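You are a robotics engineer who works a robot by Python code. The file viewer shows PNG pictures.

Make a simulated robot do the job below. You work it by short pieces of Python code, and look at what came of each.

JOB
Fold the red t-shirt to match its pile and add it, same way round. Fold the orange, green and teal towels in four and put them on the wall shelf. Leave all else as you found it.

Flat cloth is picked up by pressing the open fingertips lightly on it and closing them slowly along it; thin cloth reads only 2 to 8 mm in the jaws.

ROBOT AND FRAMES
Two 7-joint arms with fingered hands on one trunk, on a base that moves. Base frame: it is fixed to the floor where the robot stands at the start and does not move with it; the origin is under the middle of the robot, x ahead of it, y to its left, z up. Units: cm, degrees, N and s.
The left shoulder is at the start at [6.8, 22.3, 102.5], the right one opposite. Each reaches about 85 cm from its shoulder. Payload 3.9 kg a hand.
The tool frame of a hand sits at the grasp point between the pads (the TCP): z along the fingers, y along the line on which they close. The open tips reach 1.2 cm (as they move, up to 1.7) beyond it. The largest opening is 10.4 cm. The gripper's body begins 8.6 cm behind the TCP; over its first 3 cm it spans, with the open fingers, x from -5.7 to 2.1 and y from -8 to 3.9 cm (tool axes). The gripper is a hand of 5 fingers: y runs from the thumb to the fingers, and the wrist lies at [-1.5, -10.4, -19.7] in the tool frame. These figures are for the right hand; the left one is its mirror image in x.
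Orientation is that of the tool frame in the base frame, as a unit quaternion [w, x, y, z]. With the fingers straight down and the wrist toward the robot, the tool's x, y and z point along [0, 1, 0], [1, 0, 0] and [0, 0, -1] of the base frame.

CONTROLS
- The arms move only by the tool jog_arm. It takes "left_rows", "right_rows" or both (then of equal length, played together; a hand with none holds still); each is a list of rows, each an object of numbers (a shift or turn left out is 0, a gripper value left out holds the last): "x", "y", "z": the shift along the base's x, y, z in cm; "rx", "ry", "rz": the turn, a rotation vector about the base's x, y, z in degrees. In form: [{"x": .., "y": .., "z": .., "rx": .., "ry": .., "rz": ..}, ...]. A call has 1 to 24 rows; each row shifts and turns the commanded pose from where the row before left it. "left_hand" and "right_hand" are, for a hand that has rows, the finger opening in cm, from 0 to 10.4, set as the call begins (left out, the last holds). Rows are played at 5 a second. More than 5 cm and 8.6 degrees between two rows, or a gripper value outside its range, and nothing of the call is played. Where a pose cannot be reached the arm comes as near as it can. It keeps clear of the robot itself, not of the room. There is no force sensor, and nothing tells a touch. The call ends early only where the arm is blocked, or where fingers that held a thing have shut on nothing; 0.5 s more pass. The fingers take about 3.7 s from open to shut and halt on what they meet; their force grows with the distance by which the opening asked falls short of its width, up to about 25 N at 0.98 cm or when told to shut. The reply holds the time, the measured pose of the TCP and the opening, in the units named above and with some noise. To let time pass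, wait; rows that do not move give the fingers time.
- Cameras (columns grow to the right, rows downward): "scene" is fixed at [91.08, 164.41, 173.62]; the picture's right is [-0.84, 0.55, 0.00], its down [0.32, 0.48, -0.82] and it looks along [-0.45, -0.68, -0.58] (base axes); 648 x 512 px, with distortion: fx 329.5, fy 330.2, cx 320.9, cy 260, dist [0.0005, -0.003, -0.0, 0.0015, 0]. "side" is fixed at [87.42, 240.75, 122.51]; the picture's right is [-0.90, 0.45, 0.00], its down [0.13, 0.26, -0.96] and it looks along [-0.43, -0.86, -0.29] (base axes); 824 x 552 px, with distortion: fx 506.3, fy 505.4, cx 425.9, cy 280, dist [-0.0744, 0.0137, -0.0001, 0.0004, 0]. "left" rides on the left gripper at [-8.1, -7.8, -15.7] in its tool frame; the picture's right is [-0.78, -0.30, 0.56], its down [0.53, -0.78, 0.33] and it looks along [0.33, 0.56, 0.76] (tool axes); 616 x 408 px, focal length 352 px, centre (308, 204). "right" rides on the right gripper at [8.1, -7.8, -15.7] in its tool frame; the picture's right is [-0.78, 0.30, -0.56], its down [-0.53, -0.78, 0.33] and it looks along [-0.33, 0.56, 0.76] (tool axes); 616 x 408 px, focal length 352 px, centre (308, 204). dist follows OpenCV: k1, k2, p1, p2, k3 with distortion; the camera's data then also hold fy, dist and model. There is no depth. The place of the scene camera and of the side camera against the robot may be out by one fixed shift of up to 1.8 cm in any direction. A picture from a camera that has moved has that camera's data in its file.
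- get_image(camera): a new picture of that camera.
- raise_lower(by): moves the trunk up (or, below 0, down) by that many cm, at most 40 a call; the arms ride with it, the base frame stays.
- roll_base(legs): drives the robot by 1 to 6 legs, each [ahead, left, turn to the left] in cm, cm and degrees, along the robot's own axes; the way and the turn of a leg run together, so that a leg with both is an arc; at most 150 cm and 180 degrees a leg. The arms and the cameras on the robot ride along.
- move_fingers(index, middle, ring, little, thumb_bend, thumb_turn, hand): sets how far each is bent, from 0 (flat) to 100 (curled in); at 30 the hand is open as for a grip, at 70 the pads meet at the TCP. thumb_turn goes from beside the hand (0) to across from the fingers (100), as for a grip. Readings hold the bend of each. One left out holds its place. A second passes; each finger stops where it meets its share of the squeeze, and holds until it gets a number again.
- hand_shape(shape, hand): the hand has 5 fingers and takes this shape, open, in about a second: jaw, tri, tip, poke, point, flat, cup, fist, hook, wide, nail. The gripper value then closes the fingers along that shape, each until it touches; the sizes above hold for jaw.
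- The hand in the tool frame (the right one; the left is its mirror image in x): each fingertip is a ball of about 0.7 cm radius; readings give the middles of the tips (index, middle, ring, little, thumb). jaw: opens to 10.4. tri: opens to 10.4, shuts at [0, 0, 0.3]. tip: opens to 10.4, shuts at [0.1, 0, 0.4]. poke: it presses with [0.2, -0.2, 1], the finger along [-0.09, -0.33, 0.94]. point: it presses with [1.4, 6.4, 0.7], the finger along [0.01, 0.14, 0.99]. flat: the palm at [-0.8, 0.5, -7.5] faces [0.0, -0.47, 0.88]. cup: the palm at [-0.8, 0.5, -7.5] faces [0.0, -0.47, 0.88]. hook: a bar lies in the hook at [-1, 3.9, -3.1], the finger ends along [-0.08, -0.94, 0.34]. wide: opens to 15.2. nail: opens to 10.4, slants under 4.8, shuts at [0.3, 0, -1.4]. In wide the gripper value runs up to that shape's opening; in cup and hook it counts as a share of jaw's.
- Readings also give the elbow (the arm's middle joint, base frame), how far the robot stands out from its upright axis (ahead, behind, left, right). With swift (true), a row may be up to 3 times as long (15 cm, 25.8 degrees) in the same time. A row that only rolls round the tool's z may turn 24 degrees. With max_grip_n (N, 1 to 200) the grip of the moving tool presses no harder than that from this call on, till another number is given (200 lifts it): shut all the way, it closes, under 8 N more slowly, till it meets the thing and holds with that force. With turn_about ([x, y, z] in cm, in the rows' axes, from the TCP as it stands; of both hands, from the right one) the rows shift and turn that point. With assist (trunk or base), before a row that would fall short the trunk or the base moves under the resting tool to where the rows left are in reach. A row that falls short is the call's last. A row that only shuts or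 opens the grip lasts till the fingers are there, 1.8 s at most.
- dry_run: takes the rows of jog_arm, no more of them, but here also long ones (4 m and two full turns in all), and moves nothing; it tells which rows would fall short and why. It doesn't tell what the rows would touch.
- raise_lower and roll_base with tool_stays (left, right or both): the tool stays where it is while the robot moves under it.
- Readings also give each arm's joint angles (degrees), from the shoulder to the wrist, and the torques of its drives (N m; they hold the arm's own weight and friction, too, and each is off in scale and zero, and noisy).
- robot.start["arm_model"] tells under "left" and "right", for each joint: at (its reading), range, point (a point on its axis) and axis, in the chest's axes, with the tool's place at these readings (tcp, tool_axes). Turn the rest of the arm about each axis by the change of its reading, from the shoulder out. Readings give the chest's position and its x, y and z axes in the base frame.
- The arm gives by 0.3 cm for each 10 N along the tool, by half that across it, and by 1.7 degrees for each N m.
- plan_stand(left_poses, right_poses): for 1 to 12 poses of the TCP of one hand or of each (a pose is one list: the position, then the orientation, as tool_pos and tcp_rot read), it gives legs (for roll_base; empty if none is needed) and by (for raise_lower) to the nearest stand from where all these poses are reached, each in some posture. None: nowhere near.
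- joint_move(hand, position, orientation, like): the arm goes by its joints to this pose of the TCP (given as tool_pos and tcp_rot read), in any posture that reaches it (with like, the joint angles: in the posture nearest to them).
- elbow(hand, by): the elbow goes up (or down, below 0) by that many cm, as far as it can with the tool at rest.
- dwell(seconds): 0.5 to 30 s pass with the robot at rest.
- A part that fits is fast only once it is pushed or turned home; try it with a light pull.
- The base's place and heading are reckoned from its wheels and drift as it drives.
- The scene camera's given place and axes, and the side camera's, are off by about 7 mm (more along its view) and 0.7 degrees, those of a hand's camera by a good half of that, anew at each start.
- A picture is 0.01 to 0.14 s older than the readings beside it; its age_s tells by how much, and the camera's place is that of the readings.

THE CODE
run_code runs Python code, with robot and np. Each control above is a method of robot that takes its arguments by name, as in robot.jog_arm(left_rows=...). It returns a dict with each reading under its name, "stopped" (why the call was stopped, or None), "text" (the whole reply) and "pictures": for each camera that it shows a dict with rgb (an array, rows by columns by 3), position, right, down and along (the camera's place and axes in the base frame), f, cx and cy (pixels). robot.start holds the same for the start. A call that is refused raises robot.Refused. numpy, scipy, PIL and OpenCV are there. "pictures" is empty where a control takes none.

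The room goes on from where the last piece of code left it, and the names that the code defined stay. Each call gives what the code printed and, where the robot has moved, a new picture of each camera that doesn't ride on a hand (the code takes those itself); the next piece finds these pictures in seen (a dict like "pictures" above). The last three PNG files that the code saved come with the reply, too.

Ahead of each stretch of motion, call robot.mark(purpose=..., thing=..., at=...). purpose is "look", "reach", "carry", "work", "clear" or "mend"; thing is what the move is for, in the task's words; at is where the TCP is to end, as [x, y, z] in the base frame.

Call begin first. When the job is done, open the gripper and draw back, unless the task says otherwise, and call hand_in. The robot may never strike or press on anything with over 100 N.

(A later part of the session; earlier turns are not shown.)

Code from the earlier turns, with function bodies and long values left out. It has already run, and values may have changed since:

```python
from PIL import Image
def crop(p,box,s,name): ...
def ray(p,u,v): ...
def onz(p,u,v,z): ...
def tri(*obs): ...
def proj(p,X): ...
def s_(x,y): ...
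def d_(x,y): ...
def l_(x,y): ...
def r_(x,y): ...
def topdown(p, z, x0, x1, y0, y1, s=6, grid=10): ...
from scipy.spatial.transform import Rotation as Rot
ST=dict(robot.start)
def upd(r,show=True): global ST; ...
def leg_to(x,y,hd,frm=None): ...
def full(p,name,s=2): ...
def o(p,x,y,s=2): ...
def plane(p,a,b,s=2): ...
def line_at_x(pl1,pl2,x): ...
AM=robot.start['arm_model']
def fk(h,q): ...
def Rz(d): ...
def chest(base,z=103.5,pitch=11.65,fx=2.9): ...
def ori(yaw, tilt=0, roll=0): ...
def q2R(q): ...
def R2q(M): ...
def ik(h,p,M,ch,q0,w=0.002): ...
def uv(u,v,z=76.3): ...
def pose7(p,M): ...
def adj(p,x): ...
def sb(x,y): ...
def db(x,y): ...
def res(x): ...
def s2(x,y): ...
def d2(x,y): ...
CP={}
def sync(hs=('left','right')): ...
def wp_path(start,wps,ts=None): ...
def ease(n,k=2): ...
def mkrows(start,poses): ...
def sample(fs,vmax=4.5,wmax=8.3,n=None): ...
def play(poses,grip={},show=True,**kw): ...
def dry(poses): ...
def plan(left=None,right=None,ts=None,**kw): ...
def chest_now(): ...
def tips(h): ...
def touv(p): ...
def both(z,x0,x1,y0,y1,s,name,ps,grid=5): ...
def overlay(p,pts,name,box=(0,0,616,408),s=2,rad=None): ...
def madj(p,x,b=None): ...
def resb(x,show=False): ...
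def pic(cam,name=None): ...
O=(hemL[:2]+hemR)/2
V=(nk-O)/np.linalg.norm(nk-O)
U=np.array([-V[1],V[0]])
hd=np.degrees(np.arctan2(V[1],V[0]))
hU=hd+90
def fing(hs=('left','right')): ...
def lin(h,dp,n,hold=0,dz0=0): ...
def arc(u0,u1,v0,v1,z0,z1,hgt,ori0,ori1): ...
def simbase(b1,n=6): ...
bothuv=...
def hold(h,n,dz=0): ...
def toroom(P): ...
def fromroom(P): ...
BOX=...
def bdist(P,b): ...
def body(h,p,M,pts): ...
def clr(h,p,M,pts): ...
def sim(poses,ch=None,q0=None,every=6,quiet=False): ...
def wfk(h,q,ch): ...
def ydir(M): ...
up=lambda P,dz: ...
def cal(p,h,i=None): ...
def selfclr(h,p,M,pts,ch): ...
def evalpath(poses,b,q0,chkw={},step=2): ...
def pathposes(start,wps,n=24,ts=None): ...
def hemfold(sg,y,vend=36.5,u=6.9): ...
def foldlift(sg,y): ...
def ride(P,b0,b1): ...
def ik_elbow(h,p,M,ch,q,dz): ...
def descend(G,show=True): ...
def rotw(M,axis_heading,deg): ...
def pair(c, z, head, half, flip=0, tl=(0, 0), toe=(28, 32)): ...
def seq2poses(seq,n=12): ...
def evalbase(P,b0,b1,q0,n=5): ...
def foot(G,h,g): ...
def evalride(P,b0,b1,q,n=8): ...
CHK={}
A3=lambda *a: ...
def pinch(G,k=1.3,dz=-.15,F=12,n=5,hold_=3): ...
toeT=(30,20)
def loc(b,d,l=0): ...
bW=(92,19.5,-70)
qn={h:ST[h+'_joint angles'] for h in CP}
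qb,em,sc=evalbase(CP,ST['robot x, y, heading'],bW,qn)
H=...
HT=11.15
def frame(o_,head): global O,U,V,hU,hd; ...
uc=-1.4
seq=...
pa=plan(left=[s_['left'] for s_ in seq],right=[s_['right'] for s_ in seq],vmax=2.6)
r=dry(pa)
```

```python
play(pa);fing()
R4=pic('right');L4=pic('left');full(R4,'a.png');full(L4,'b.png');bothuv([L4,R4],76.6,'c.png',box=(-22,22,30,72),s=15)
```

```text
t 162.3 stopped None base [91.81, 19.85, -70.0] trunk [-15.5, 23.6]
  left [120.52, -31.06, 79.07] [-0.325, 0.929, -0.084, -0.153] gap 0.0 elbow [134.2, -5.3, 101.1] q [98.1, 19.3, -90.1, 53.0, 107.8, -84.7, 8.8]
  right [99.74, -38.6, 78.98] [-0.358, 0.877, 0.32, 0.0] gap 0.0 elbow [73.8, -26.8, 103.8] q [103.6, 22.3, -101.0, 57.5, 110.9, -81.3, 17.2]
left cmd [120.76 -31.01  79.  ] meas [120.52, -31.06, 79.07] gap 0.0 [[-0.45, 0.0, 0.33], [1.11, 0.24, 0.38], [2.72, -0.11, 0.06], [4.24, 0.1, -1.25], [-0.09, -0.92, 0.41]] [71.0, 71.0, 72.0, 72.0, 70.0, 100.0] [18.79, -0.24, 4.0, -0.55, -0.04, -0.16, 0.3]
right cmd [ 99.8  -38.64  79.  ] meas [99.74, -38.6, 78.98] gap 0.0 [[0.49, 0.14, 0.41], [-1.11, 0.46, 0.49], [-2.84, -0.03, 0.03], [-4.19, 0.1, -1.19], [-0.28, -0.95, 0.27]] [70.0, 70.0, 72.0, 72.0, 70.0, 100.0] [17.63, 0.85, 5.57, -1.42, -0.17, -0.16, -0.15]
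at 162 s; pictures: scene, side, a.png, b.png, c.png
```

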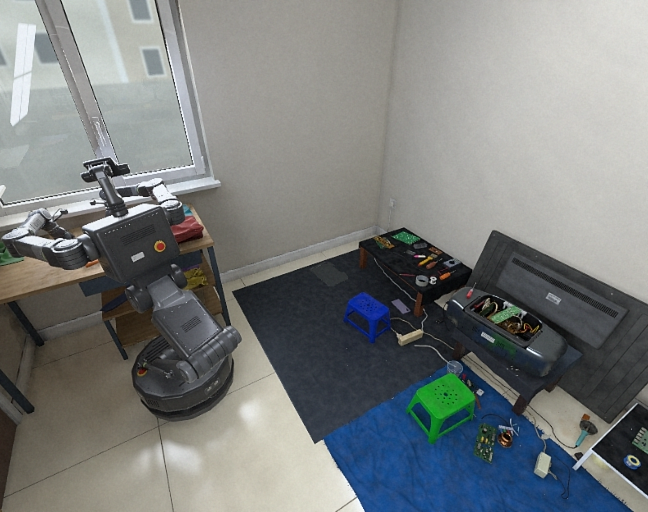

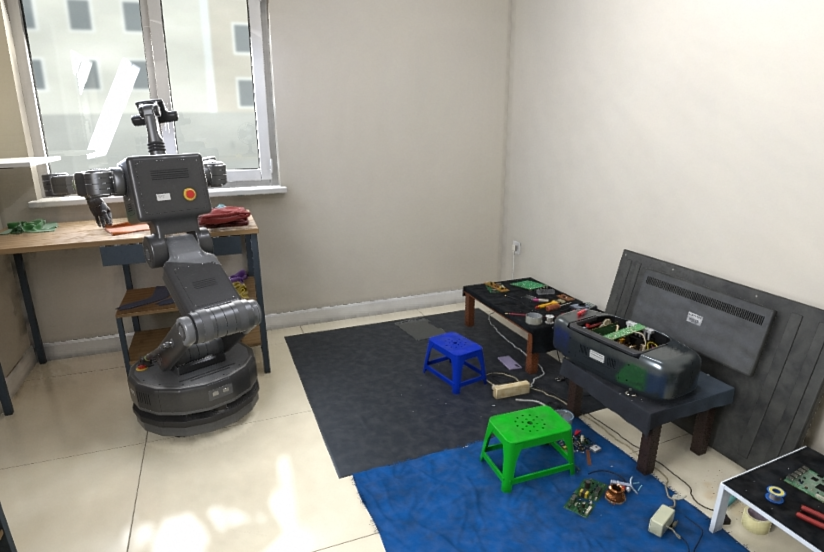

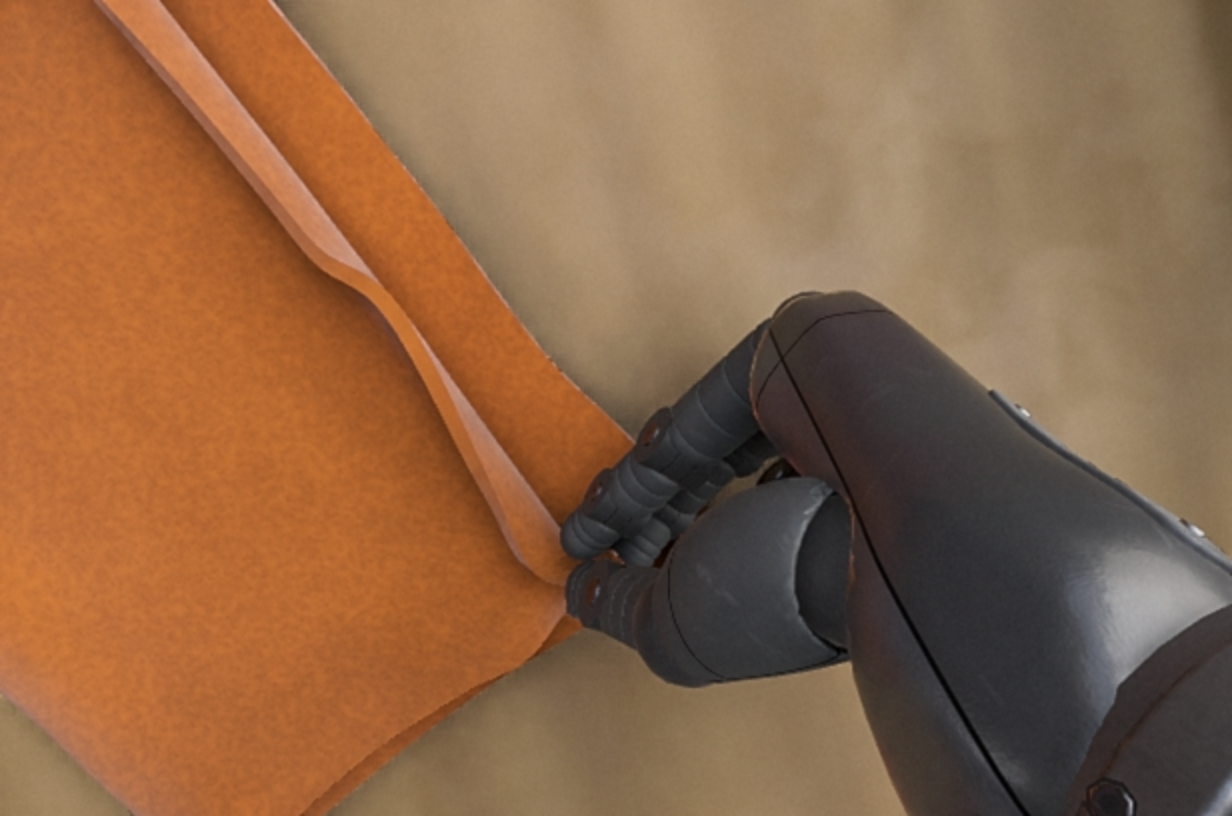

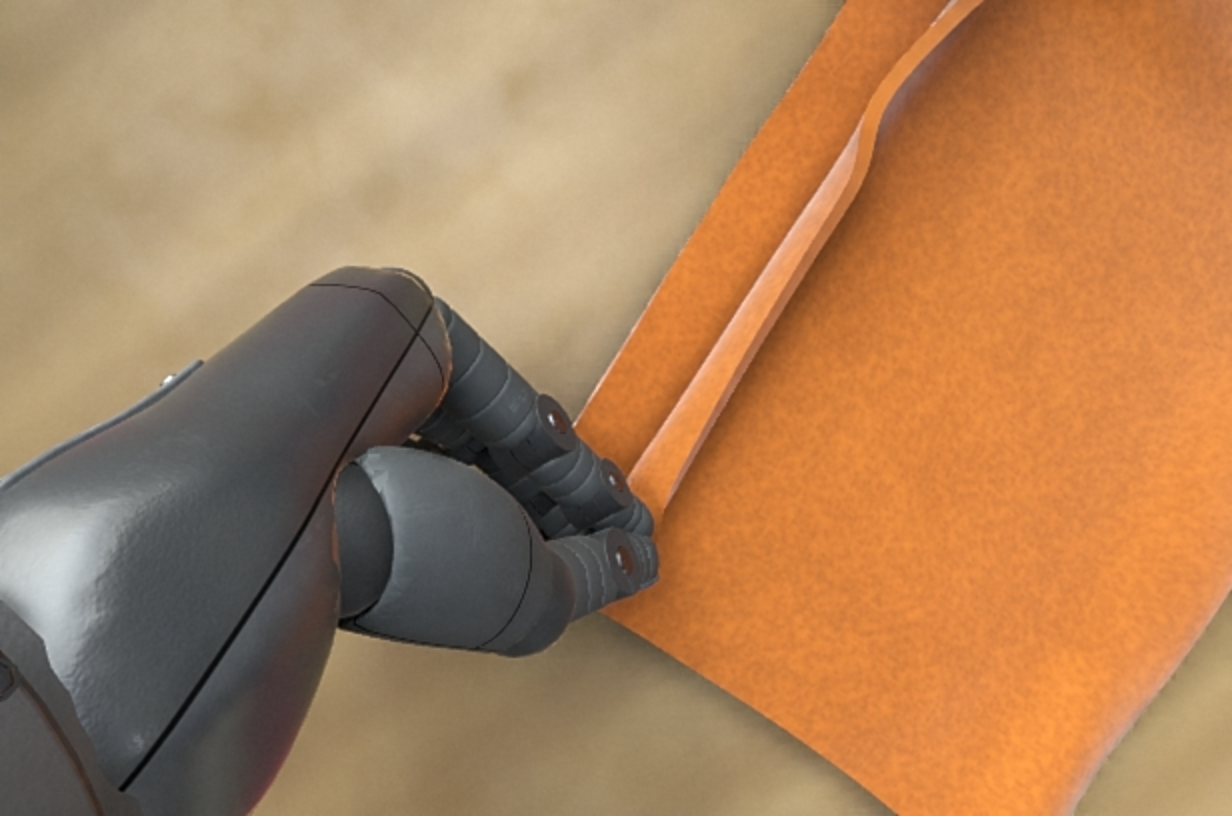

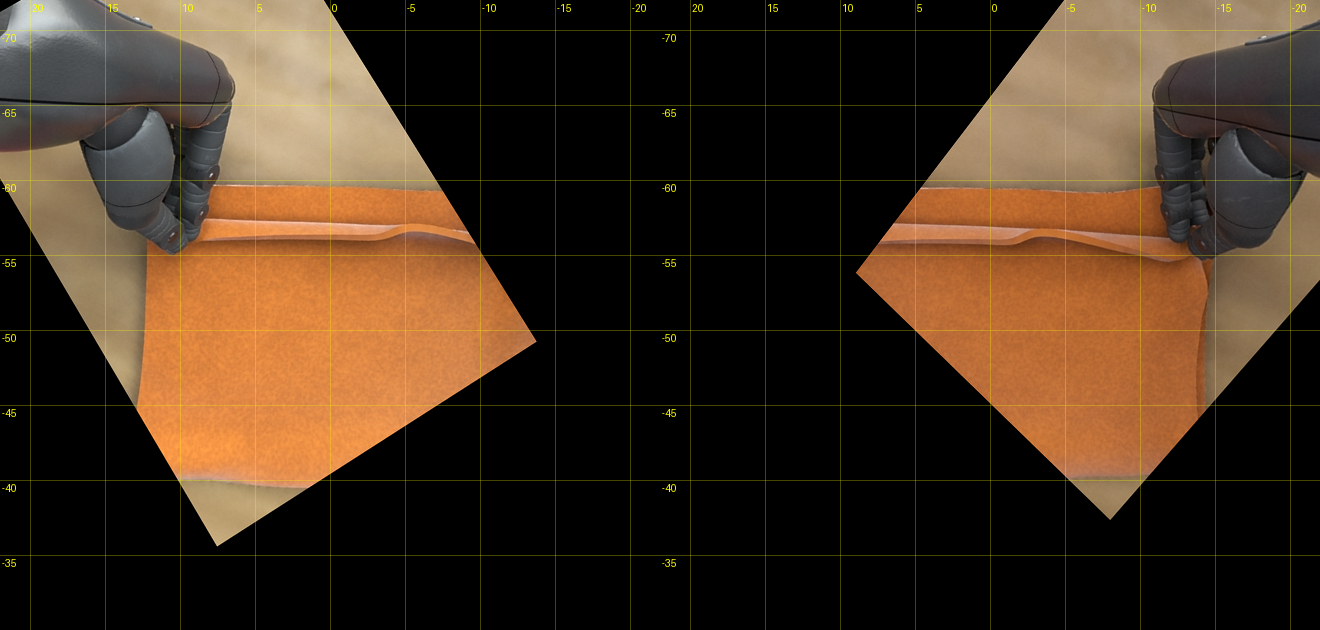

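```python
pl=pic('left');pr=pic('right');ps=pic('scene');pd=pic('side')
bothuv([pl,pr],76.6,'a.png',box=(-25,25,30,70),s=14)
full(ps,'b.png')
im=Image.new('RGB',(1232,408));im.paste(Image.fromarray(pl['rgb']),(0,0));im.paste(Image.fromarray(pr['rgb']),(616,0));im=im.resize((1848,612));im.save('c.png')
print(CP, H, bW)
```

```text
{'left': (array([120.75975727, -31.00969077,  79.        ]), array([[ 0.94088293, -0.2497282 , -0.22885615],
       [-0.05296572, -0.77577961,  0.62877709],
       [-0.3345653 , -0.5794841 , -0.74314483]])), 'right': (array([ 99.80461182, -38.63673997,  79.        ]), array([[ 0.79609079,  0.56023595, -0.22885615],
       [ 0.56023595, -0.53923562,  0.62877709],
       [ 0.22885615, -0.62877709, -0.74314483]]))} -70 (92, 19.5, -70)
at 162 s; pictures: a.png, b.png, c.png
```

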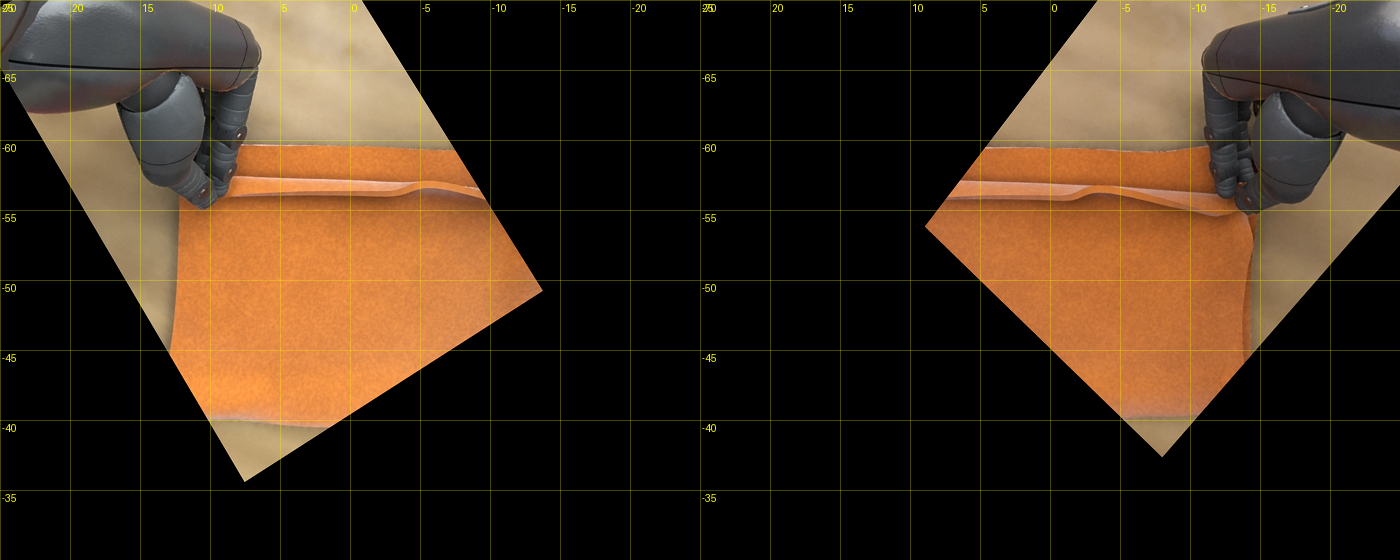

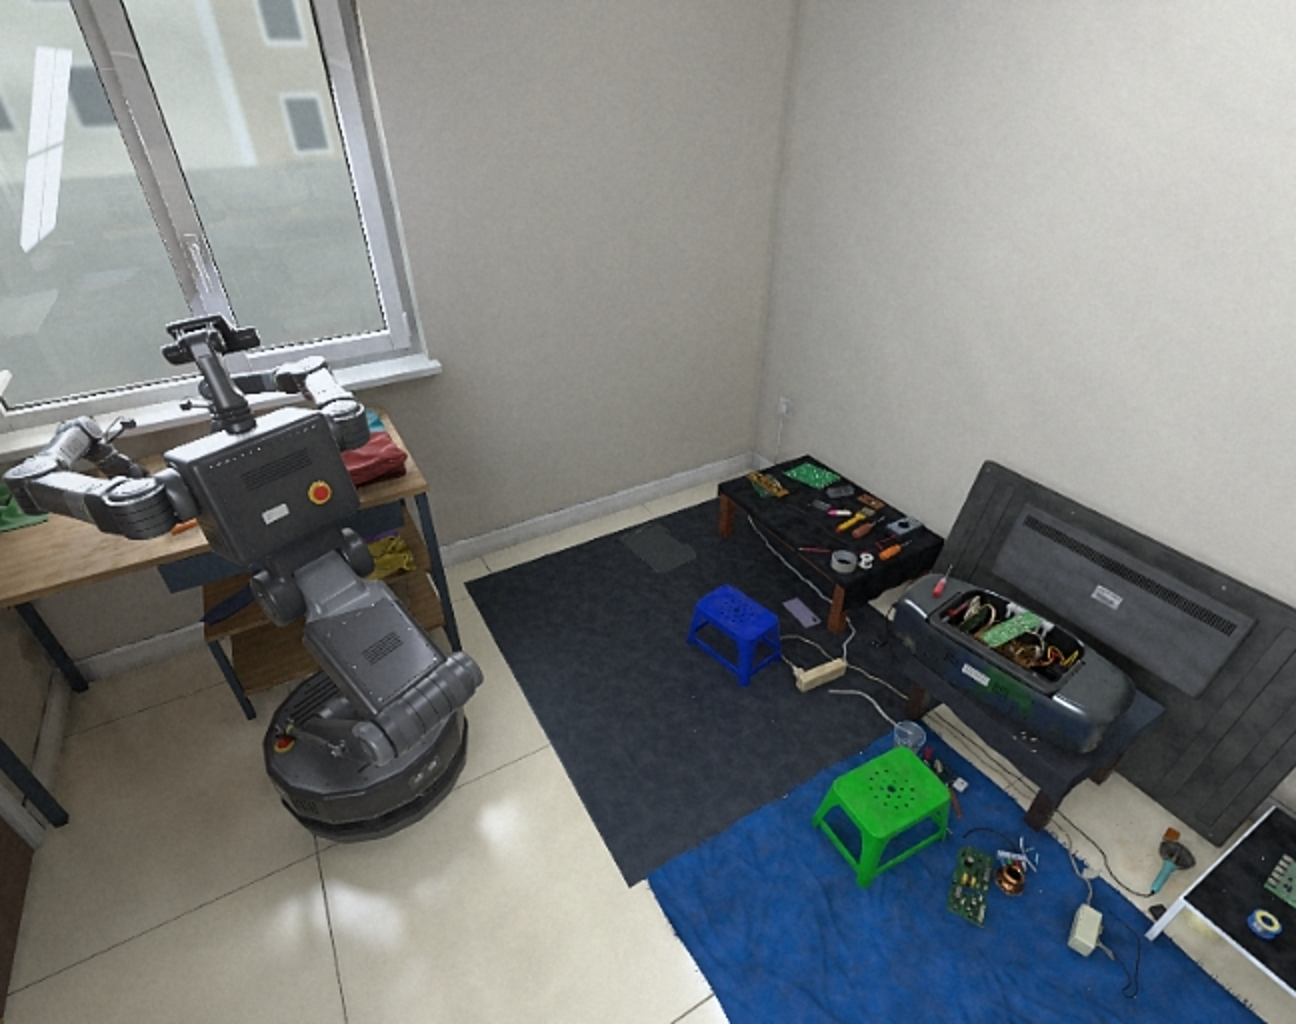

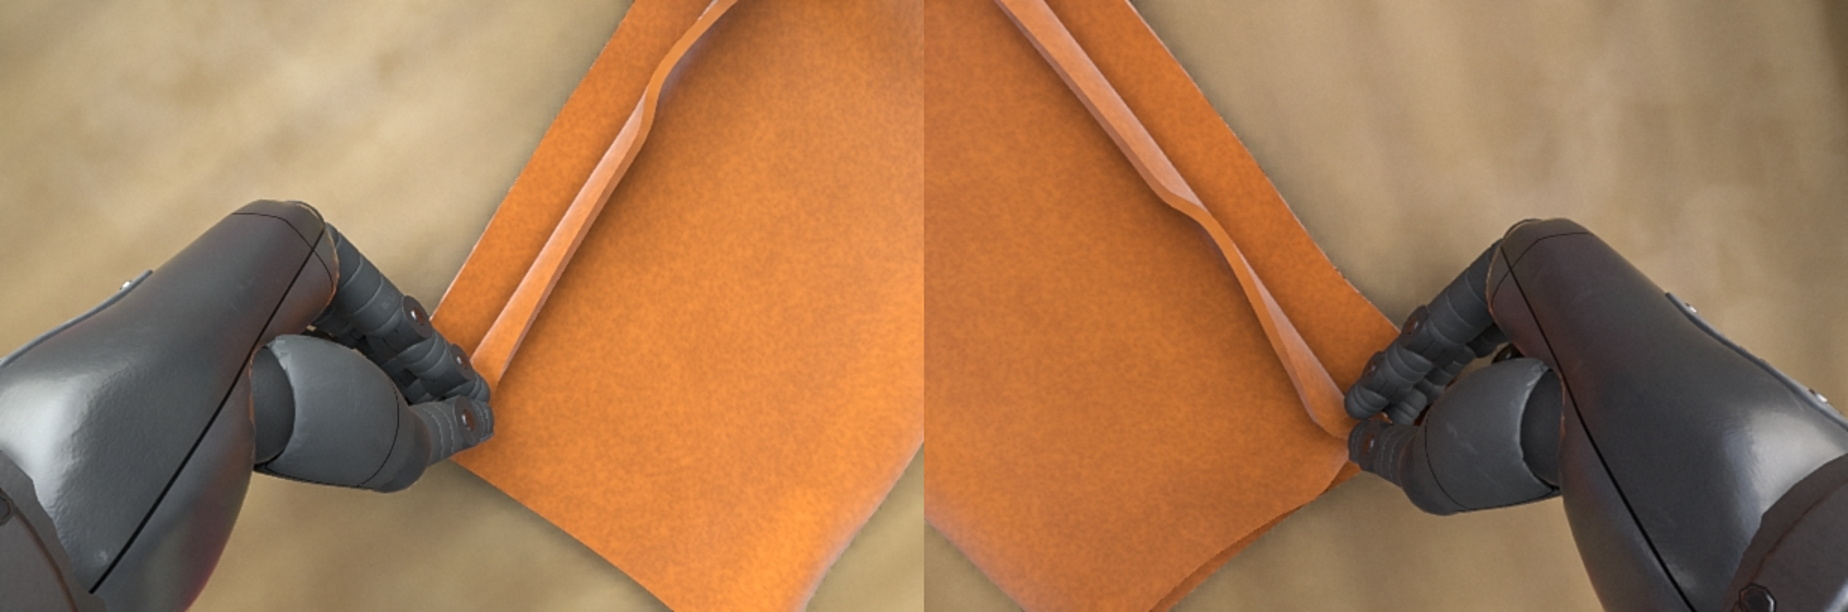

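```python
def PF(v,z,fl,toe=toeT): return pair(uv(-1.4,v)[:2],z,H,HT,fl,(0,0),toe)
for v,z,fl,g in [(57.3,79,42,0),(58.0,78.8,42,0),(58.2,78.9,36,2.6),(59.5,78.5,22,2.6),(61,78.15,10,2.6),(62.5,78.3,4,2.6)]:
    P=PF(v,z,fl)
    for h in P:
        F=foot(P[h],h,g);print(v,z,fl,h,[(*touv(f),round(f[2]-.7,1)) for f in F])
print(BOX)
```

```text
57.3 79 42 left [(np.float64(8.9), np.float64(57.3), np.float64(77.8)), (np.float64(10.4), np.float64(57.9), np.float64(77.2)), (np.float64(11.8), np.float64(58.8), np.float64(77.0)), (np.float64(10.1), np.float64(56.6), np.float64(78.5))]
57.3 79 42 right [(np.float64(-11.7), np.float64(57.4), np.float64(77.7)), (np.float64(-13.3), np.float64(57.8), np.float64(77.3)), (np.float64(-14.9), np.float64(58.5), np.float64(77.2)), (np.float64(-12.8), np.float64(56.6), np.float64(78.5))]
58.0 78.8 42 left [(np.float64(8.9), np.float64(58.0), np.float64(77.6)), (np.float64(10.4), np.float64(58.6), np.float64(77.0)), (np.float64(11.8), np.float64(59.5), np.float64(76.8)), (np.float64(10.1), np.float64(57.3), np.float64(78.3))]
58.0 78.8 42 right [(np.float64(-11.7), np.float64(58.1), np.float64(77.5)), (np.float64(-13.3), np.float64(58.5), np.float64(77.1)), (np.float64(-14.9), np.float64(59.2), np.float64(77.0)), (np.float64(-12.8), np.float64(57.3), np.float64(78.3))]
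58.2 78.9 36 left [(np.float64(8.2), np.float64(59.1), np.float64(77.0)), (np.float64(9.7), np.float64(59.8), np.float64(76.5)), (np.float64(11.1), np.float64(60.7), np.float64(76.4)), (np.float64(10.8), np.float64(56.6), np.float64(79.0))]
58.2 78.9 36 right [(np.float64(-11.3), np.float64(59.3), np.float64(76.9)), (np.float64(-12.9), np.float64(59.8), np.float64(76.6)), (np.float64(-14.5), np.float64(60.5), np.float64(76.5)), (np.float64(-13.2), np.float64(56.5), np.float64(79.1))]
59.5 78.5 22 left [(np.float64(8.2), np.float64(60.7), np.float64(76.9)), (np.float64(9.7), np.float64(61.5), np.float64(76.6)), (np.float64(11.1), np.float64(62.4), np.float64(76.6)), (np.float64(10.8), np.float64(57.8), np.float64(78.2))]
59.5 78.5 22 right [(np.float64(-11.3), np.float64(60.9), np.float64(76.8)), (np.float64(-12.9), np.float64(61.4), np.float64(76.6)), (np.float64(-14.5), np.float64(62.1), np.float64(76.7)), (np.float64(-13.2), np.float64(57.6), np.float64(78.2))]
61 78.15 10 left [(np.float64(8.2), np.float64(62.3), np.float64(76.8)), (np.float64(9.7), np.float64(63.2), np.float64(76.7)), (np.float64(11.1), np.float64(64.1), np.float64(76.9)), (np.float64(10.8), np.float64(59.2), np.float64(77.5))]
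61 78.15 10 right [(np.float64(-11.3), np.float64(62.6), np.float64(76.8)), (np.float64(-12.9), np.float64(63.2), np.float64(76.7)), (np.float64(-14.5), np.float64(63.8), np.float64(77.0)), (np.float64(-13.2), np.float64(59.1), np.float64(77.5))]
62.5 78.3 4 left [(np.float64(8.2), np.float64(63.9), np.float64(77.1)), (np.float64(9.7), np.float64(64.7), np.float64(77.0)), (np.float64(11.1), np.float64(65.6), np.float64(77.4)), (np.float64(10.8), np.float64(60.8), np.float64(77.4))]
62.5 78.3 4 right [(np.float64(-11.3), np.float64(64.1), np.float64(77.1)), (np.float64(-12.9), np.float64(64.7), np.float64(77.0)), (np.float64(-14.5), np.float64(65.3), np.float64(77.4)), (np.float64(-13.2), np.float64(60.6), np.float64(77.4))]
{'shelf': ((87.5, -57, 107), (125, -3, 110)), 'sill': ((-30, -75, 85.5), (105, -53.3, 89.5)), 'wall': ((-100, -100, 0), (200, -61.5, 250)), 'wall2': ((120, -100, 0), (200, 200, 250)), 'table': ((0, -62, 72), (120, 0, 76)), 'pile': ((2, -29, 76), (28, -4, 82.5))}
at 162 s; pictures: none, as the robot has not moved
```

```python
robot.mark(purpose='work',thing='orange towel',at=PF(58.1,78.8,42)['left'][0].tolist())
P1=PF(58.1,78.8,42)
play(plan(left=[P1['left']],right=[P1['right']],n=2),show=False)
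P2=PF(58.2,79.0,37);P3=PF(59.5,78.55,22);P4=PF(61,78.15,10);P5=PF(62.3,78.4,5);P6=PF(62.5,81,3);P7=PF(60,87,0)
robot.mark(purpose='clear',thing='orange towel',at=P7['left'][0].tolist())
pa={h:pathposes(CP[h],[P2[h]],6)[1:] for h in P2}
for h in pa: pa[h]+=pathposes(P2[h],[P3[h],P4[h],P5[h],P6[h],P7[h]],13,ts=[.25,.48,.65,.8,1])[1:]
for h in pa:
    print(max(np.linalg.norm([r['x'],r['y'],r['z']]) for r in mkrows(CP[h],pa[h])),max(np.linalg.norm([r['rx'],r['ry'],r['rz']]) for r in mkrows(CP[h],pa[h])))
sim(pa,quiet=True)
r=play(pa,grip={'left':2.6,'right':2.6})
pl=pic('left','o1l');pr=pic('right','o1r')
bothuv([pl,pr],76.8,'a.png',box=(-25,25,30,70),s=14)
im=Image.new('RGB',(1232,408));im.paste(Image.fromarray(pl['rgb']),(0,0));im.paste(Image.fromarray(pr['rgb']),(616,0));im=im.resize((1848,612));im.save('c.png')
```

```text
3.2502465422767166 5.0000000000000115
3.2502465422767166 5.000000000000004
left maxerr 0.0 clear {'shelf': (3.4, 16), 'table': (1.3, 0)}
right maxerr 0.0 clear {'table': (1.6, 0)}
t 167.8 stopped None base [91.81, 19.84, -70.0] trunk [-15.5, 23.6]
  left [121.43, -33.62, 87.09] [-0.001, 0.996, -0.089, 0.002] gap 2.58 elbow [141.4, 1.9, 105.9] q [107.7, 37.0, -91.7, 94.4, 76.4, -59.3, 32.0]
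  right [100.52, -41.21, 87.03] [0.001, 0.939, 0.344, 0.0] gap 2.64 elbow [63.81, -24.7, 109.8] q [117.3, 39.3, -105.0, 97.6, 76.0, -55.1, 45.3]
at 168 s; pictures: scene, side, a.png, c.png
```

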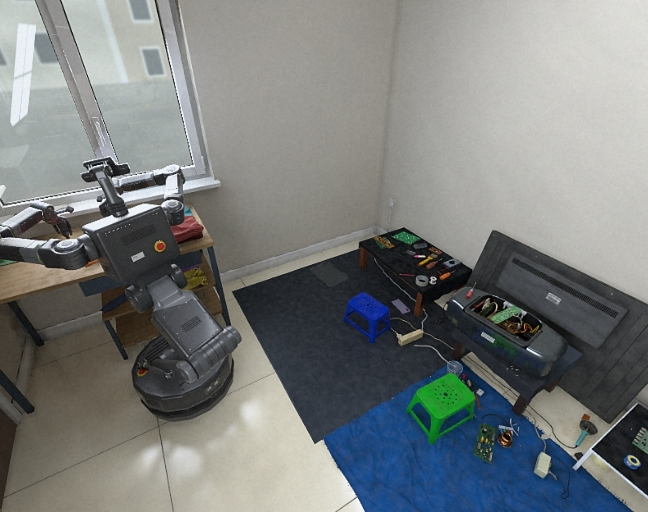

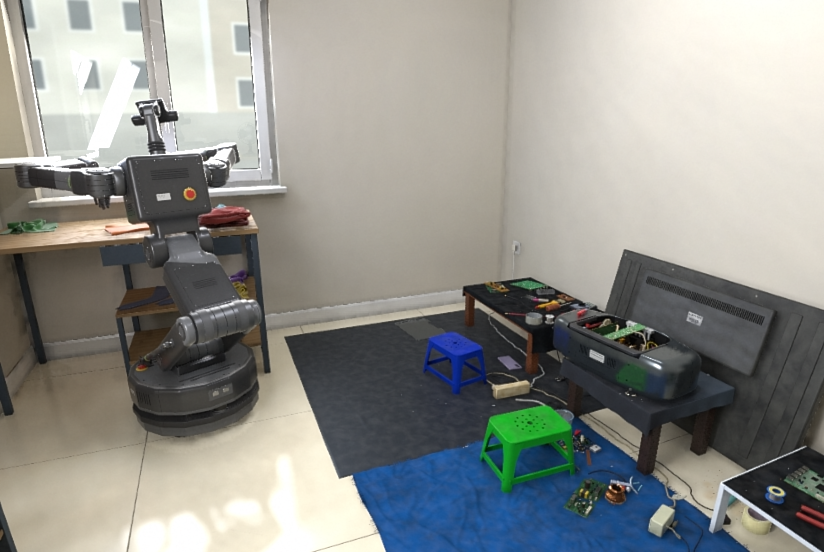

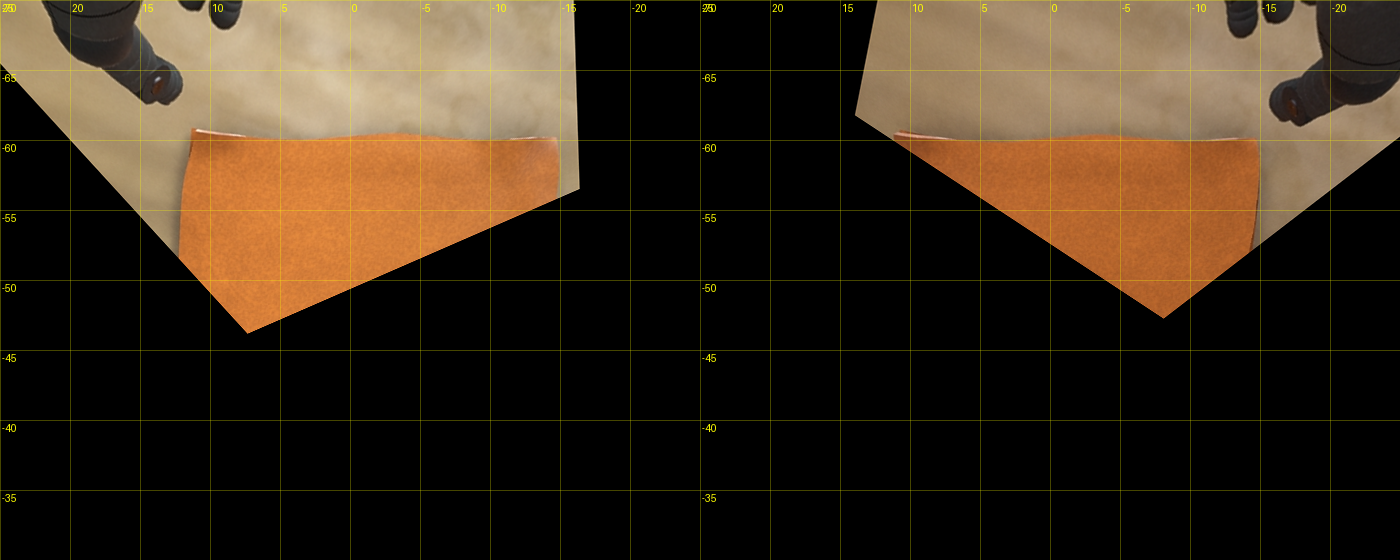

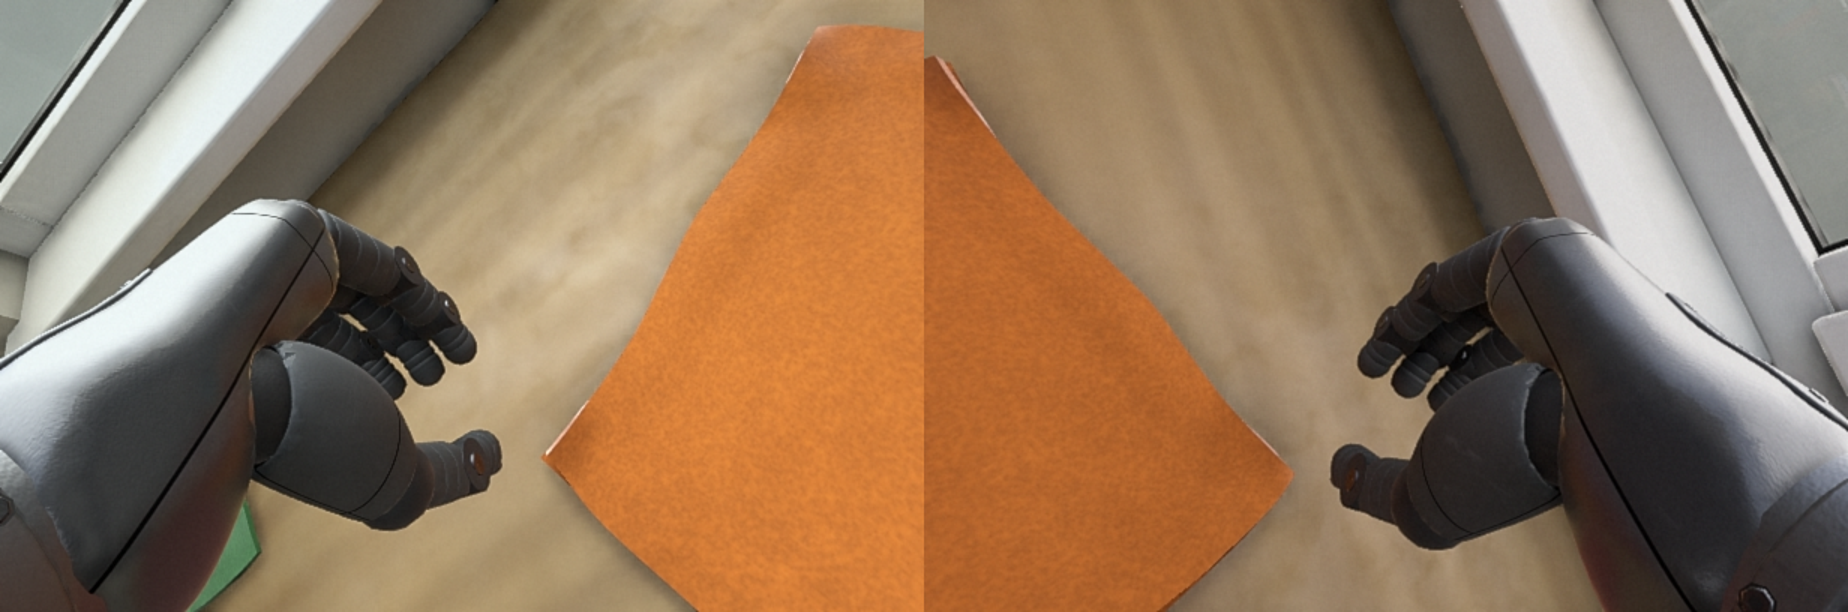

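```python
print(CHK,ST['chest position'],ST['chest axes'],ST['stands out'])
print({h:np.array(AM[h]['range']).round(0).tolist() for h in AM})
for hl in (-110,-120,-130):
  for hr in (-80,-95,-110):
    G={'left':(uv(-1.4,59,77.4),ori(hl,0)),'right':(uv(-1,41,77.4),ori(hr,12))}
    poses={h:pathposes(CP[h],[up(G[h],6),G[h]],14) for h in G}
    print(hl,hr,evalpath(poses,ST['robot x, y, heading'],{h:ST[h+'_joint angles'] for h in G}))
```

```text
{} [92.81, 17.03, 103.66] [[0.3353, -0.921, -0.1982], [0.9397, 0.342, 0.0002], [0.0676, -0.1863, 0.9802]] [67.0, 43.0, 47.0, 49.0]
{'left': [[-66.0, 170.0], [-23.0, 147.0], [-147.0, 147.0], [2.0, 144.0], [-164.0, 164.0], [-115.0, 115.0], [-172.0, 172.0]], 'right': [[-66.0, 170.0], [-23.0, 147.0], [-147.0, 147.0], [2.0, 144.0], [-164.0, 164.0], [-115.0, 115.0], [-172.0, 172.0]]}
-110 -80 {'left': (0.0, {'shelf': 3.5}, [99.0, 22.0, -96.0, 87.0, 68.0, -51.0, 33.0]), 'right': (0.0, {}, [109.0, 8.0, -113.0, 128.0, 46.0, -102.0, 133.0])}
-110 -95 {'left': (0.0, {'shelf': 3.5}, [99.0, 22.0, -96.0, 87.0, 68.0, -51.0, 33.0]), 'right': (0.0, {}, [109.0, 2.0, -112.0, 121.0, 57.0, -108.0, 145.0])}
-110 -110 {'left': (0.0, {'shelf': 3.5}, [99.0, 22.0, -96.0, 87.0, 68.0, -51.0, 33.0]), 'right': (0.0, {}, [110.0, -3.0, -112.0, 114.0, 69.0, -111.0, 155.0])}
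-120 -80 {'left': (0.0, {'shelf': 3.5}, [97.0, 23.0, -93.0, 84.0, 77.0, -49.0, 15.0]), 'right': (0.0, {}, [109.0, 8.0, -113.0, 128.0, 46.0, -102.0, 133.0])}
-120 -95 {'left': (0.0, {'shelf': 3.5}, [97.0, 23.0, -93.0, 84.0, 77.0, -49.0, 15.0]), 'right': (0.0, {}, [109.0, 2.0, -112.0, 121.0, 57.0, -108.0, 145.0])}
-120 -110 {'left': (0.0, {'shelf': 3.5}, [97.0, 23.0, -93.0, 84.0, 77.0, -49.0, 15.0]), 'right': (0.0, {}, [110.0, -3.0, -112.0, 114.0, 69.0, -111.0, 155.0])}
-130 -80 {'left': (0.0, {'shelf': 3.5}, [95.0, 22.0, -90.0, 80.0, 86.0, -50.0, -3.0]), 'right': (0.0, {}, [109.0, 8.0, -113.0, 128.0, 46.0, -102.0, 133.0])}
-130 -95 {'left': (0.0, {'shelf': 3.5}, [95.0, 22.0, -90.0, 80.0, 86.0, -50.0, -3.0]), 'right': (0.0, {}, [109.0, 2.0, -112.0, 121.0, 57.0, -108.0, 145.0])}
-130 -110 {'left': (0.0, {'shelf': 3.5}, [95.0, 22.0, -90.0, 80.0, 86.0, -50.0, -3.0]), 'right': (0.0, {}, [110.0, -3.0, -112.0, 114.0, 69.0, -111.0, 155.0])}
at 168 s; pictures: none, as the robot has not moved
```

```python
def R2q(M):
    x,y,z,w=Rot.from_matrix(M).as_quat();return [w,x,y,z]
def SP(c,z,flip,toe=(-45,65),tl=(0,12),half=8.6,head=-92.8): return pair(c,z,head,half,flip,tl,toe)
seqS=[SP((155,-57),126,-25),SP((155.2,-53),117,-25),SP((155.5,-45.5),111.6,-25)]
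r=robot.plan_stand(left_poses=[list(map(float,s['left'][0]))+R2q(s['left'][1]) for s in seqS],right_poses=[list(map(float,s['right'][0]))+R2q(s['right'][1]) for s in seqS]);print(r['text'])
q0={'left':[100,25,-92,70,85,-50,15],'right':[108,25,-105,85,75,-60,50]}
poses=seq2poses(seqS,7)
for b in [(120,18,-45),(120,18,-60),(128,18,-50),(128,18,-65),(135,18,-55),(135,18,-70),(135,18,-85)]:
    print(b,evalpath(poses,b,q0,chkw=dict(z=124,pitch=11.65,fx=2.9)))
```

```text
legs: [[30.0, 37.5, 0.0], [0.0, 0.0, -15.0]]
by: 20.0
(120, 18, -45) {'left': (10.1, {'shelf': 3.4, 'wall2': 3.2}, [106.0, -12.0, -94.0, 34.0, 61.0, -43.0, 65.0]), 'right': (0.0, {'shelf': 4.3}, [112.0, 58.0, -100.0, 110.0, 38.0, -53.0, 46.0])}
(120, 18, -60) {'left': (4.6, {'shelf': 3.4, 'wall2': 3.2}, [113.0, 17.0, -105.0, 65.0, 54.0, -49.0, 87.0]), 'right': (0.0, {'shelf': 4.3}, [108.0, 34.0, -95.0, 96.0, 41.0, -49.0, 41.0])}
(128, 18, -50) {'left': (7.2, {'shelf': 3.4, 'wall2': 3.2}, [107.0, -4.0, -95.0, 56.0, 48.0, -55.0, 85.0]), 'right': (0.0, {'shelf': 4.3}, [111.0, 64.0, -97.0, 117.0, 40.0, -50.0, 40.0])}
(128, 18, -65) {'left': (1.7, {'shelf': 3.4, 'wall2': -2.0}, [117.0, 19.0, -109.0, 78.0, 50.0, -58.0, 102.0]), 'right': (0.0, {'shelf': 4.3}, [106.0, 41.0, -91.0, 103.0, 42.0, -47.0, 35.0])}
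(135, 18, -55) {'left': (5.3, {'shelf': 3.4, 'wall2': -3.2}, [109.0, -2.0, -97.0, 66.0, 45.0, -64.0, 96.0]), 'right': (0.0, {'shelf': 4.3}, [109.0, 69.0, -95.0, 119.0, 44.0, -46.0, 33.0])}
(135, 18, -70) {'left': (0.1, {'shelf': 3.4, 'wall2': -6.0}, [118.0, 19.0, -109.0, 86.0, 48.0, -67.0, 110.0]), 'right': (0.0, {'shelf': 4.3}, [103.0, 45.0, -88.0, 107.0, 47.0, -44.0, 27.0])}
(135, 18, -85) {'left': (0.0, {'shelf': 3.4, 'wall2': -6.0}, [112.0, 44.0, -99.0, 102.0, 40.0, -80.0, 108.0]), 'right': (0.1, {'shelf': 4.3}, [100.0, 22.0, -84.0, 91.0, 52.0, -42.0, 16.0])}
at 168 s; pictures: scene, side
```

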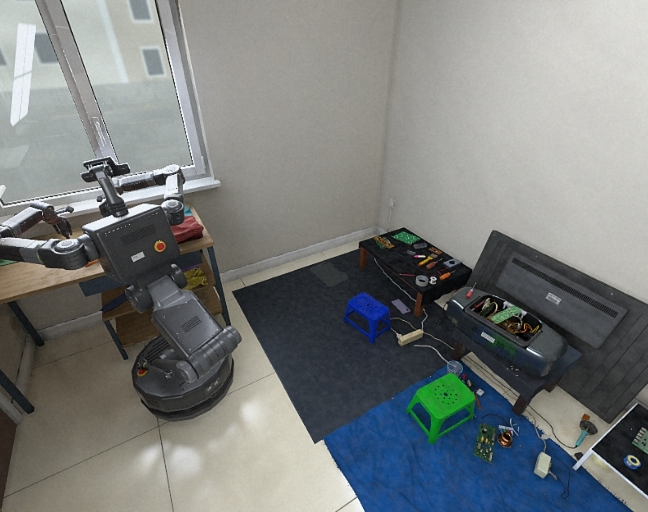

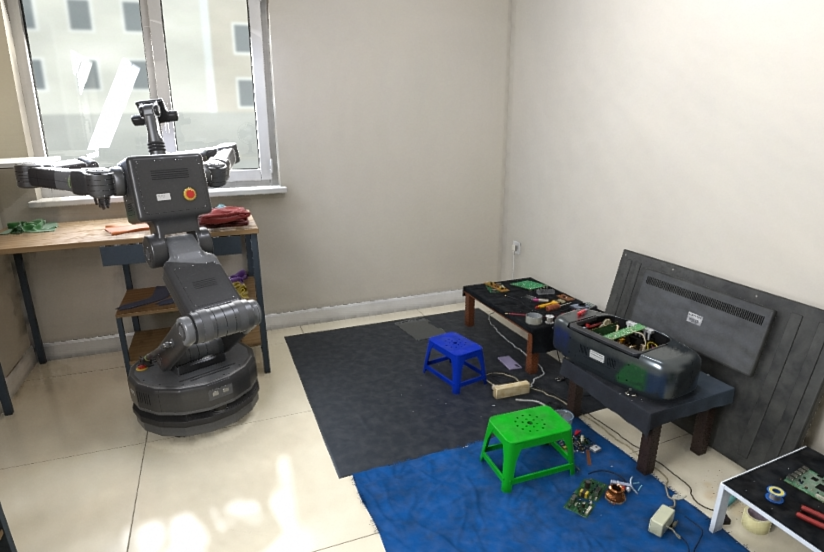

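```python
for ys in ((-27,-23,-15.5),(-43,-39,-31.5)):
  seqS=[SP((156.3,ys[0]),126,-25),SP((156.5,ys[1]),117,-25),SP((156.9,ys[2]),111.6,-25)]
  poses=seq2poses(seqS,7)
  for b in [(108,20,-35),(108,20,-50),(112,26,-45),(115,20,-45),(115,20,-60),(120,28,-50),(120,20,-55),(122,35,-55)]:
    print(ys[0],b,evalpath(poses,b,q0,chkw=dict(z=124,pitch=11.65,fx=2.9)))
```

```text
-27 (108, 20, -35) {'left': (0.0, {'shelf': 3.4, 'wall2': 3.4}, [107.0, 32.0, -93.0, 89.0, 58.0, -43.0, 67.0]), 'right': (0.0, {'shelf': 4.3}, [122.0, 21.0, -106.0, 121.0, 42.0, -93.0, 85.0])}
-27 (108, 20, -50) {'left': (0.0, {'shelf': 3.4, 'wall2': 3.4}, [105.0, 56.0, -89.0, 104.0, 52.0, -49.0, 71.0]), 'right': (0.0, {'shelf': 4.3}, [122.0, 4.0, -104.0, 108.0, 42.0, -83.0, 81.0])}
-27 (112, 26, -45) {'left': (0.0, {'shelf': 3.4, 'wall2': 3.4}, [108.0, 36.0, -93.0, 94.0, 50.0, -50.0, 78.0]), 'right': (0.0, {'shelf': 4.3}, [120.0, 23.0, -104.0, 119.0, 38.0, -84.0, 77.0])}
-27 (115, 20, -45) {'left': (0.0, {'shelf': 3.4, 'wall2': 3.1}, [105.0, 46.0, -89.0, 110.0, 46.0, -57.0, 82.0]), 'right': (0.0, {'shelf': 4.3}, [122.0, 18.0, -103.0, 128.0, 42.0, -94.0, 86.0])}
-27 (115, 20, -60) {'left': (0.0, {'shelf': 3.4, 'wall2': 0.8}, [104.0, 69.0, -86.0, 123.0, 45.0, -61.0, 84.0]), 'right': (0.0, {'shelf': 4.3}, [122.0, 3.0, -101.0, 116.0, 41.0, -83.0, 81.0])}
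-27 (120, 28, -50) {'left': (0.0, {'shelf': 3.4, 'wall2': -1.4}, [107.0, 37.0, -92.0, 106.0, 43.0, -63.0, 91.0]), 'right': (0.0, {'shelf': 4.3}, [118.0, 32.0, -102.0, 130.0, 35.0, -83.0, 74.0])}
-27 (120, 20, -55) {'left': (0.0, {'shelf': 3.4, 'wall2': -3.6}, [104.0, 57.0, -87.0, 126.0, 42.0, -68.0, 91.0]), 'right': (0.0, {'shelf': 4.3}, [122.0, 14.0, -101.0, 131.0, 40.0, -91.0, 85.0])}
-27 (122, 35, -55) {'left': (0.0, {'shelf': 3.4, 'wall2': -1.8}, [110.0, 31.0, -97.0, 97.0, 44.0, -61.0, 94.0]), 'right': (0.0, {'shelf': 4.3}, [115.0, 37.0, -101.0, 122.0, 34.0, -70.0, 63.0])}
-43 (108, 20, -35) {'left': (7.7, {'shelf': 3.4, 'wall2': 2.6}, [107.0, -1.0, -97.0, 41.0, 77.0, -35.0, 48.0]), 'right': (0.0, {'shelf': 4.3}, [118.0, 43.0, -106.0, 112.0, 35.0, -72.0, 65.0])}
-43 (108, 20, -50) {'left': (2.5, {'shelf': 3.4, 'wall2': 2.6}, [109.0, 27.0, -98.0, 69.0, 60.0, -41.0, 68.0]), 'right': (0.0, {'shelf': 4.3}, [116.0, 21.0, -105.0, 98.0, 38.0, -64.0, 63.0])}
-43 (112, 26, -45) {'left': (7.4, {'shelf': 3.4, 'wall2': 2.6}, [108.0, 5.0, -98.0, 47.0, 66.0, -39.0, 62.0]), 'right': (0.0, {'shelf': 4.3}, [115.0, 39.0, -103.0, 104.0, 36.0, -61.0, 57.0])}
-43 (115, 20, -45) {'left': (1.7, {'shelf': 3.4, 'wall2': 2.6}, [112.0, 17.0, -102.0, 74.0, 55.0, -45.0, 81.0]), 'right': (0.0, {'shelf': 4.3}, [117.0, 40.0, -104.0, 117.0, 35.0, -71.0, 64.0])}
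-43 (115, 20, -60) {'left': (0.0, {'shelf': 3.4, 'wall2': 2.5}, [110.0, 42.0, -97.0, 92.0, 47.0, -54.0, 85.0]), 'right': (0.0, {'shelf': 4.3}, [115.0, 19.0, -102.0, 103.0, 37.0, -63.0, 61.0])}
-43 (120, 28, -50) {'left': (5.0, {'shelf': 3.4, 'wall2': 2.6}, [112.0, 8.0, -104.0, 62.0, 57.0, -46.0, 83.0]), 'right': (0.0, {'shelf': 4.3}, [113.0, 46.0, -100.0, 111.0, 36.0, -58.0, 52.0])}
-43 (120, 20, -55) {'left': (0.0, {'shelf': 3.4, 'wall2': -0.5}, [111.0, 31.0, -98.0, 92.0, 45.0, -58.0, 92.0]), 'right': (0.0, {'shelf': 4.3}, [115.0, 34.0, -101.0, 118.0, 34.0, -67.0, 62.0])}
-43 (122, 35, -55) {'left': (8.7, {'shelf': 3.4, 'wall2': 2.6}, [105.0, -18.0, -96.0, 4.0, 79.0, -41.0, 44.0]), 'right': (0.0, {'shelf': 4.3}, [107.0, 43.0, -94.0, 96.0, 42.0, -47.0, 37.0])}
at 168 s; pictures: none, as the robot has not moved
```

```python
def gpose(h,Tu,Tv,hdg,tilt,g,z):
    M=ori(hdg,tilt);T=uv(Tu,Tv,0);p=T+ydir(M)*(g/2+.7);p[2]=z;return (p,M)
G={'left':gpose('left',0.0,57.5,-115,-4,3.8,77.2),'right':gpose('right',0.2,39.0,-100,13,3.0,77.45)}
pa=plan(left=[(uv(3,59.5,85.5),ori(-109,-2)),up(G['left'],5)],right=[(uv(-7,47,85.5),ori(-75,8)),up(G['right'],5)])
d=dry(pa);sim(pa,quiet=True)
if 'every row' in d['text']:
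    robot.mark(purpose='reach',thing='orange towel',at=G['left'][0].tolist())
    play(pa,grip={'left':3.8,'right':3.0})
    pl=pic('left','o2l');pr=pic('right','o2r')
    bothuv([pl,pr],76.8,'a.png',box=(-25,25,30,70),s=14)
    im=Image.new('RGB',(1848,612))
    im.paste(overlay(pl,foot(G['left'],'left',3.8),None,s=1.5,rad=.7),(0,0));im.paste(overlay(pr,foot(G['right'],'right',3.0),None,s=1.5,rad=.7),(924,0));im.save('c.png')
```

```text
9 rows: every row is in reach
left fingertips at the last pose, as now bent (base frame): [[109.0, -38.5, 81.7], [110.5, -39.3, 81.7], [112.0, -40.1, 82.1], [113.1, -40.9, 83.3], [111.2, -35.1, 82.1]]
right fingertips at the last pose, as now bent (base frame): [[105.2, -21.4, 82.5], [103.5, -21.1, 82.6], [102.0, -20.8, 82.8], [100.4, -20.5, 84.1], [105.3, -17.4, 81.6]]
left maxerr 0.0 clear {'shelf': (3.5, 5)}
right maxerr 0.0 clear {}
t 170.8 stopped None base [91.81, 19.85, -70.0] trunk [-15.5, 23.6]
  left [110.32, -37.01, 82.28] [-0.031, 0.976, -0.216, 0.009] gap 3.62 elbow [134.2, -5.4, 103.9] q [103.6, 19.3, -93.2, 81.8, 80.7, -56.3, 21.1]
  right [104.91, -19.29, 82.36] [0.114, 0.99, -0.084, -0.011] gap 2.92 elbow [85.7, -22.7, 112.7] q [120.3, -0.3, -110.3, 121.3, 70.4, -106.5, 148.9]
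at 171 s; pictures: scene, side, a.png, c.png
```

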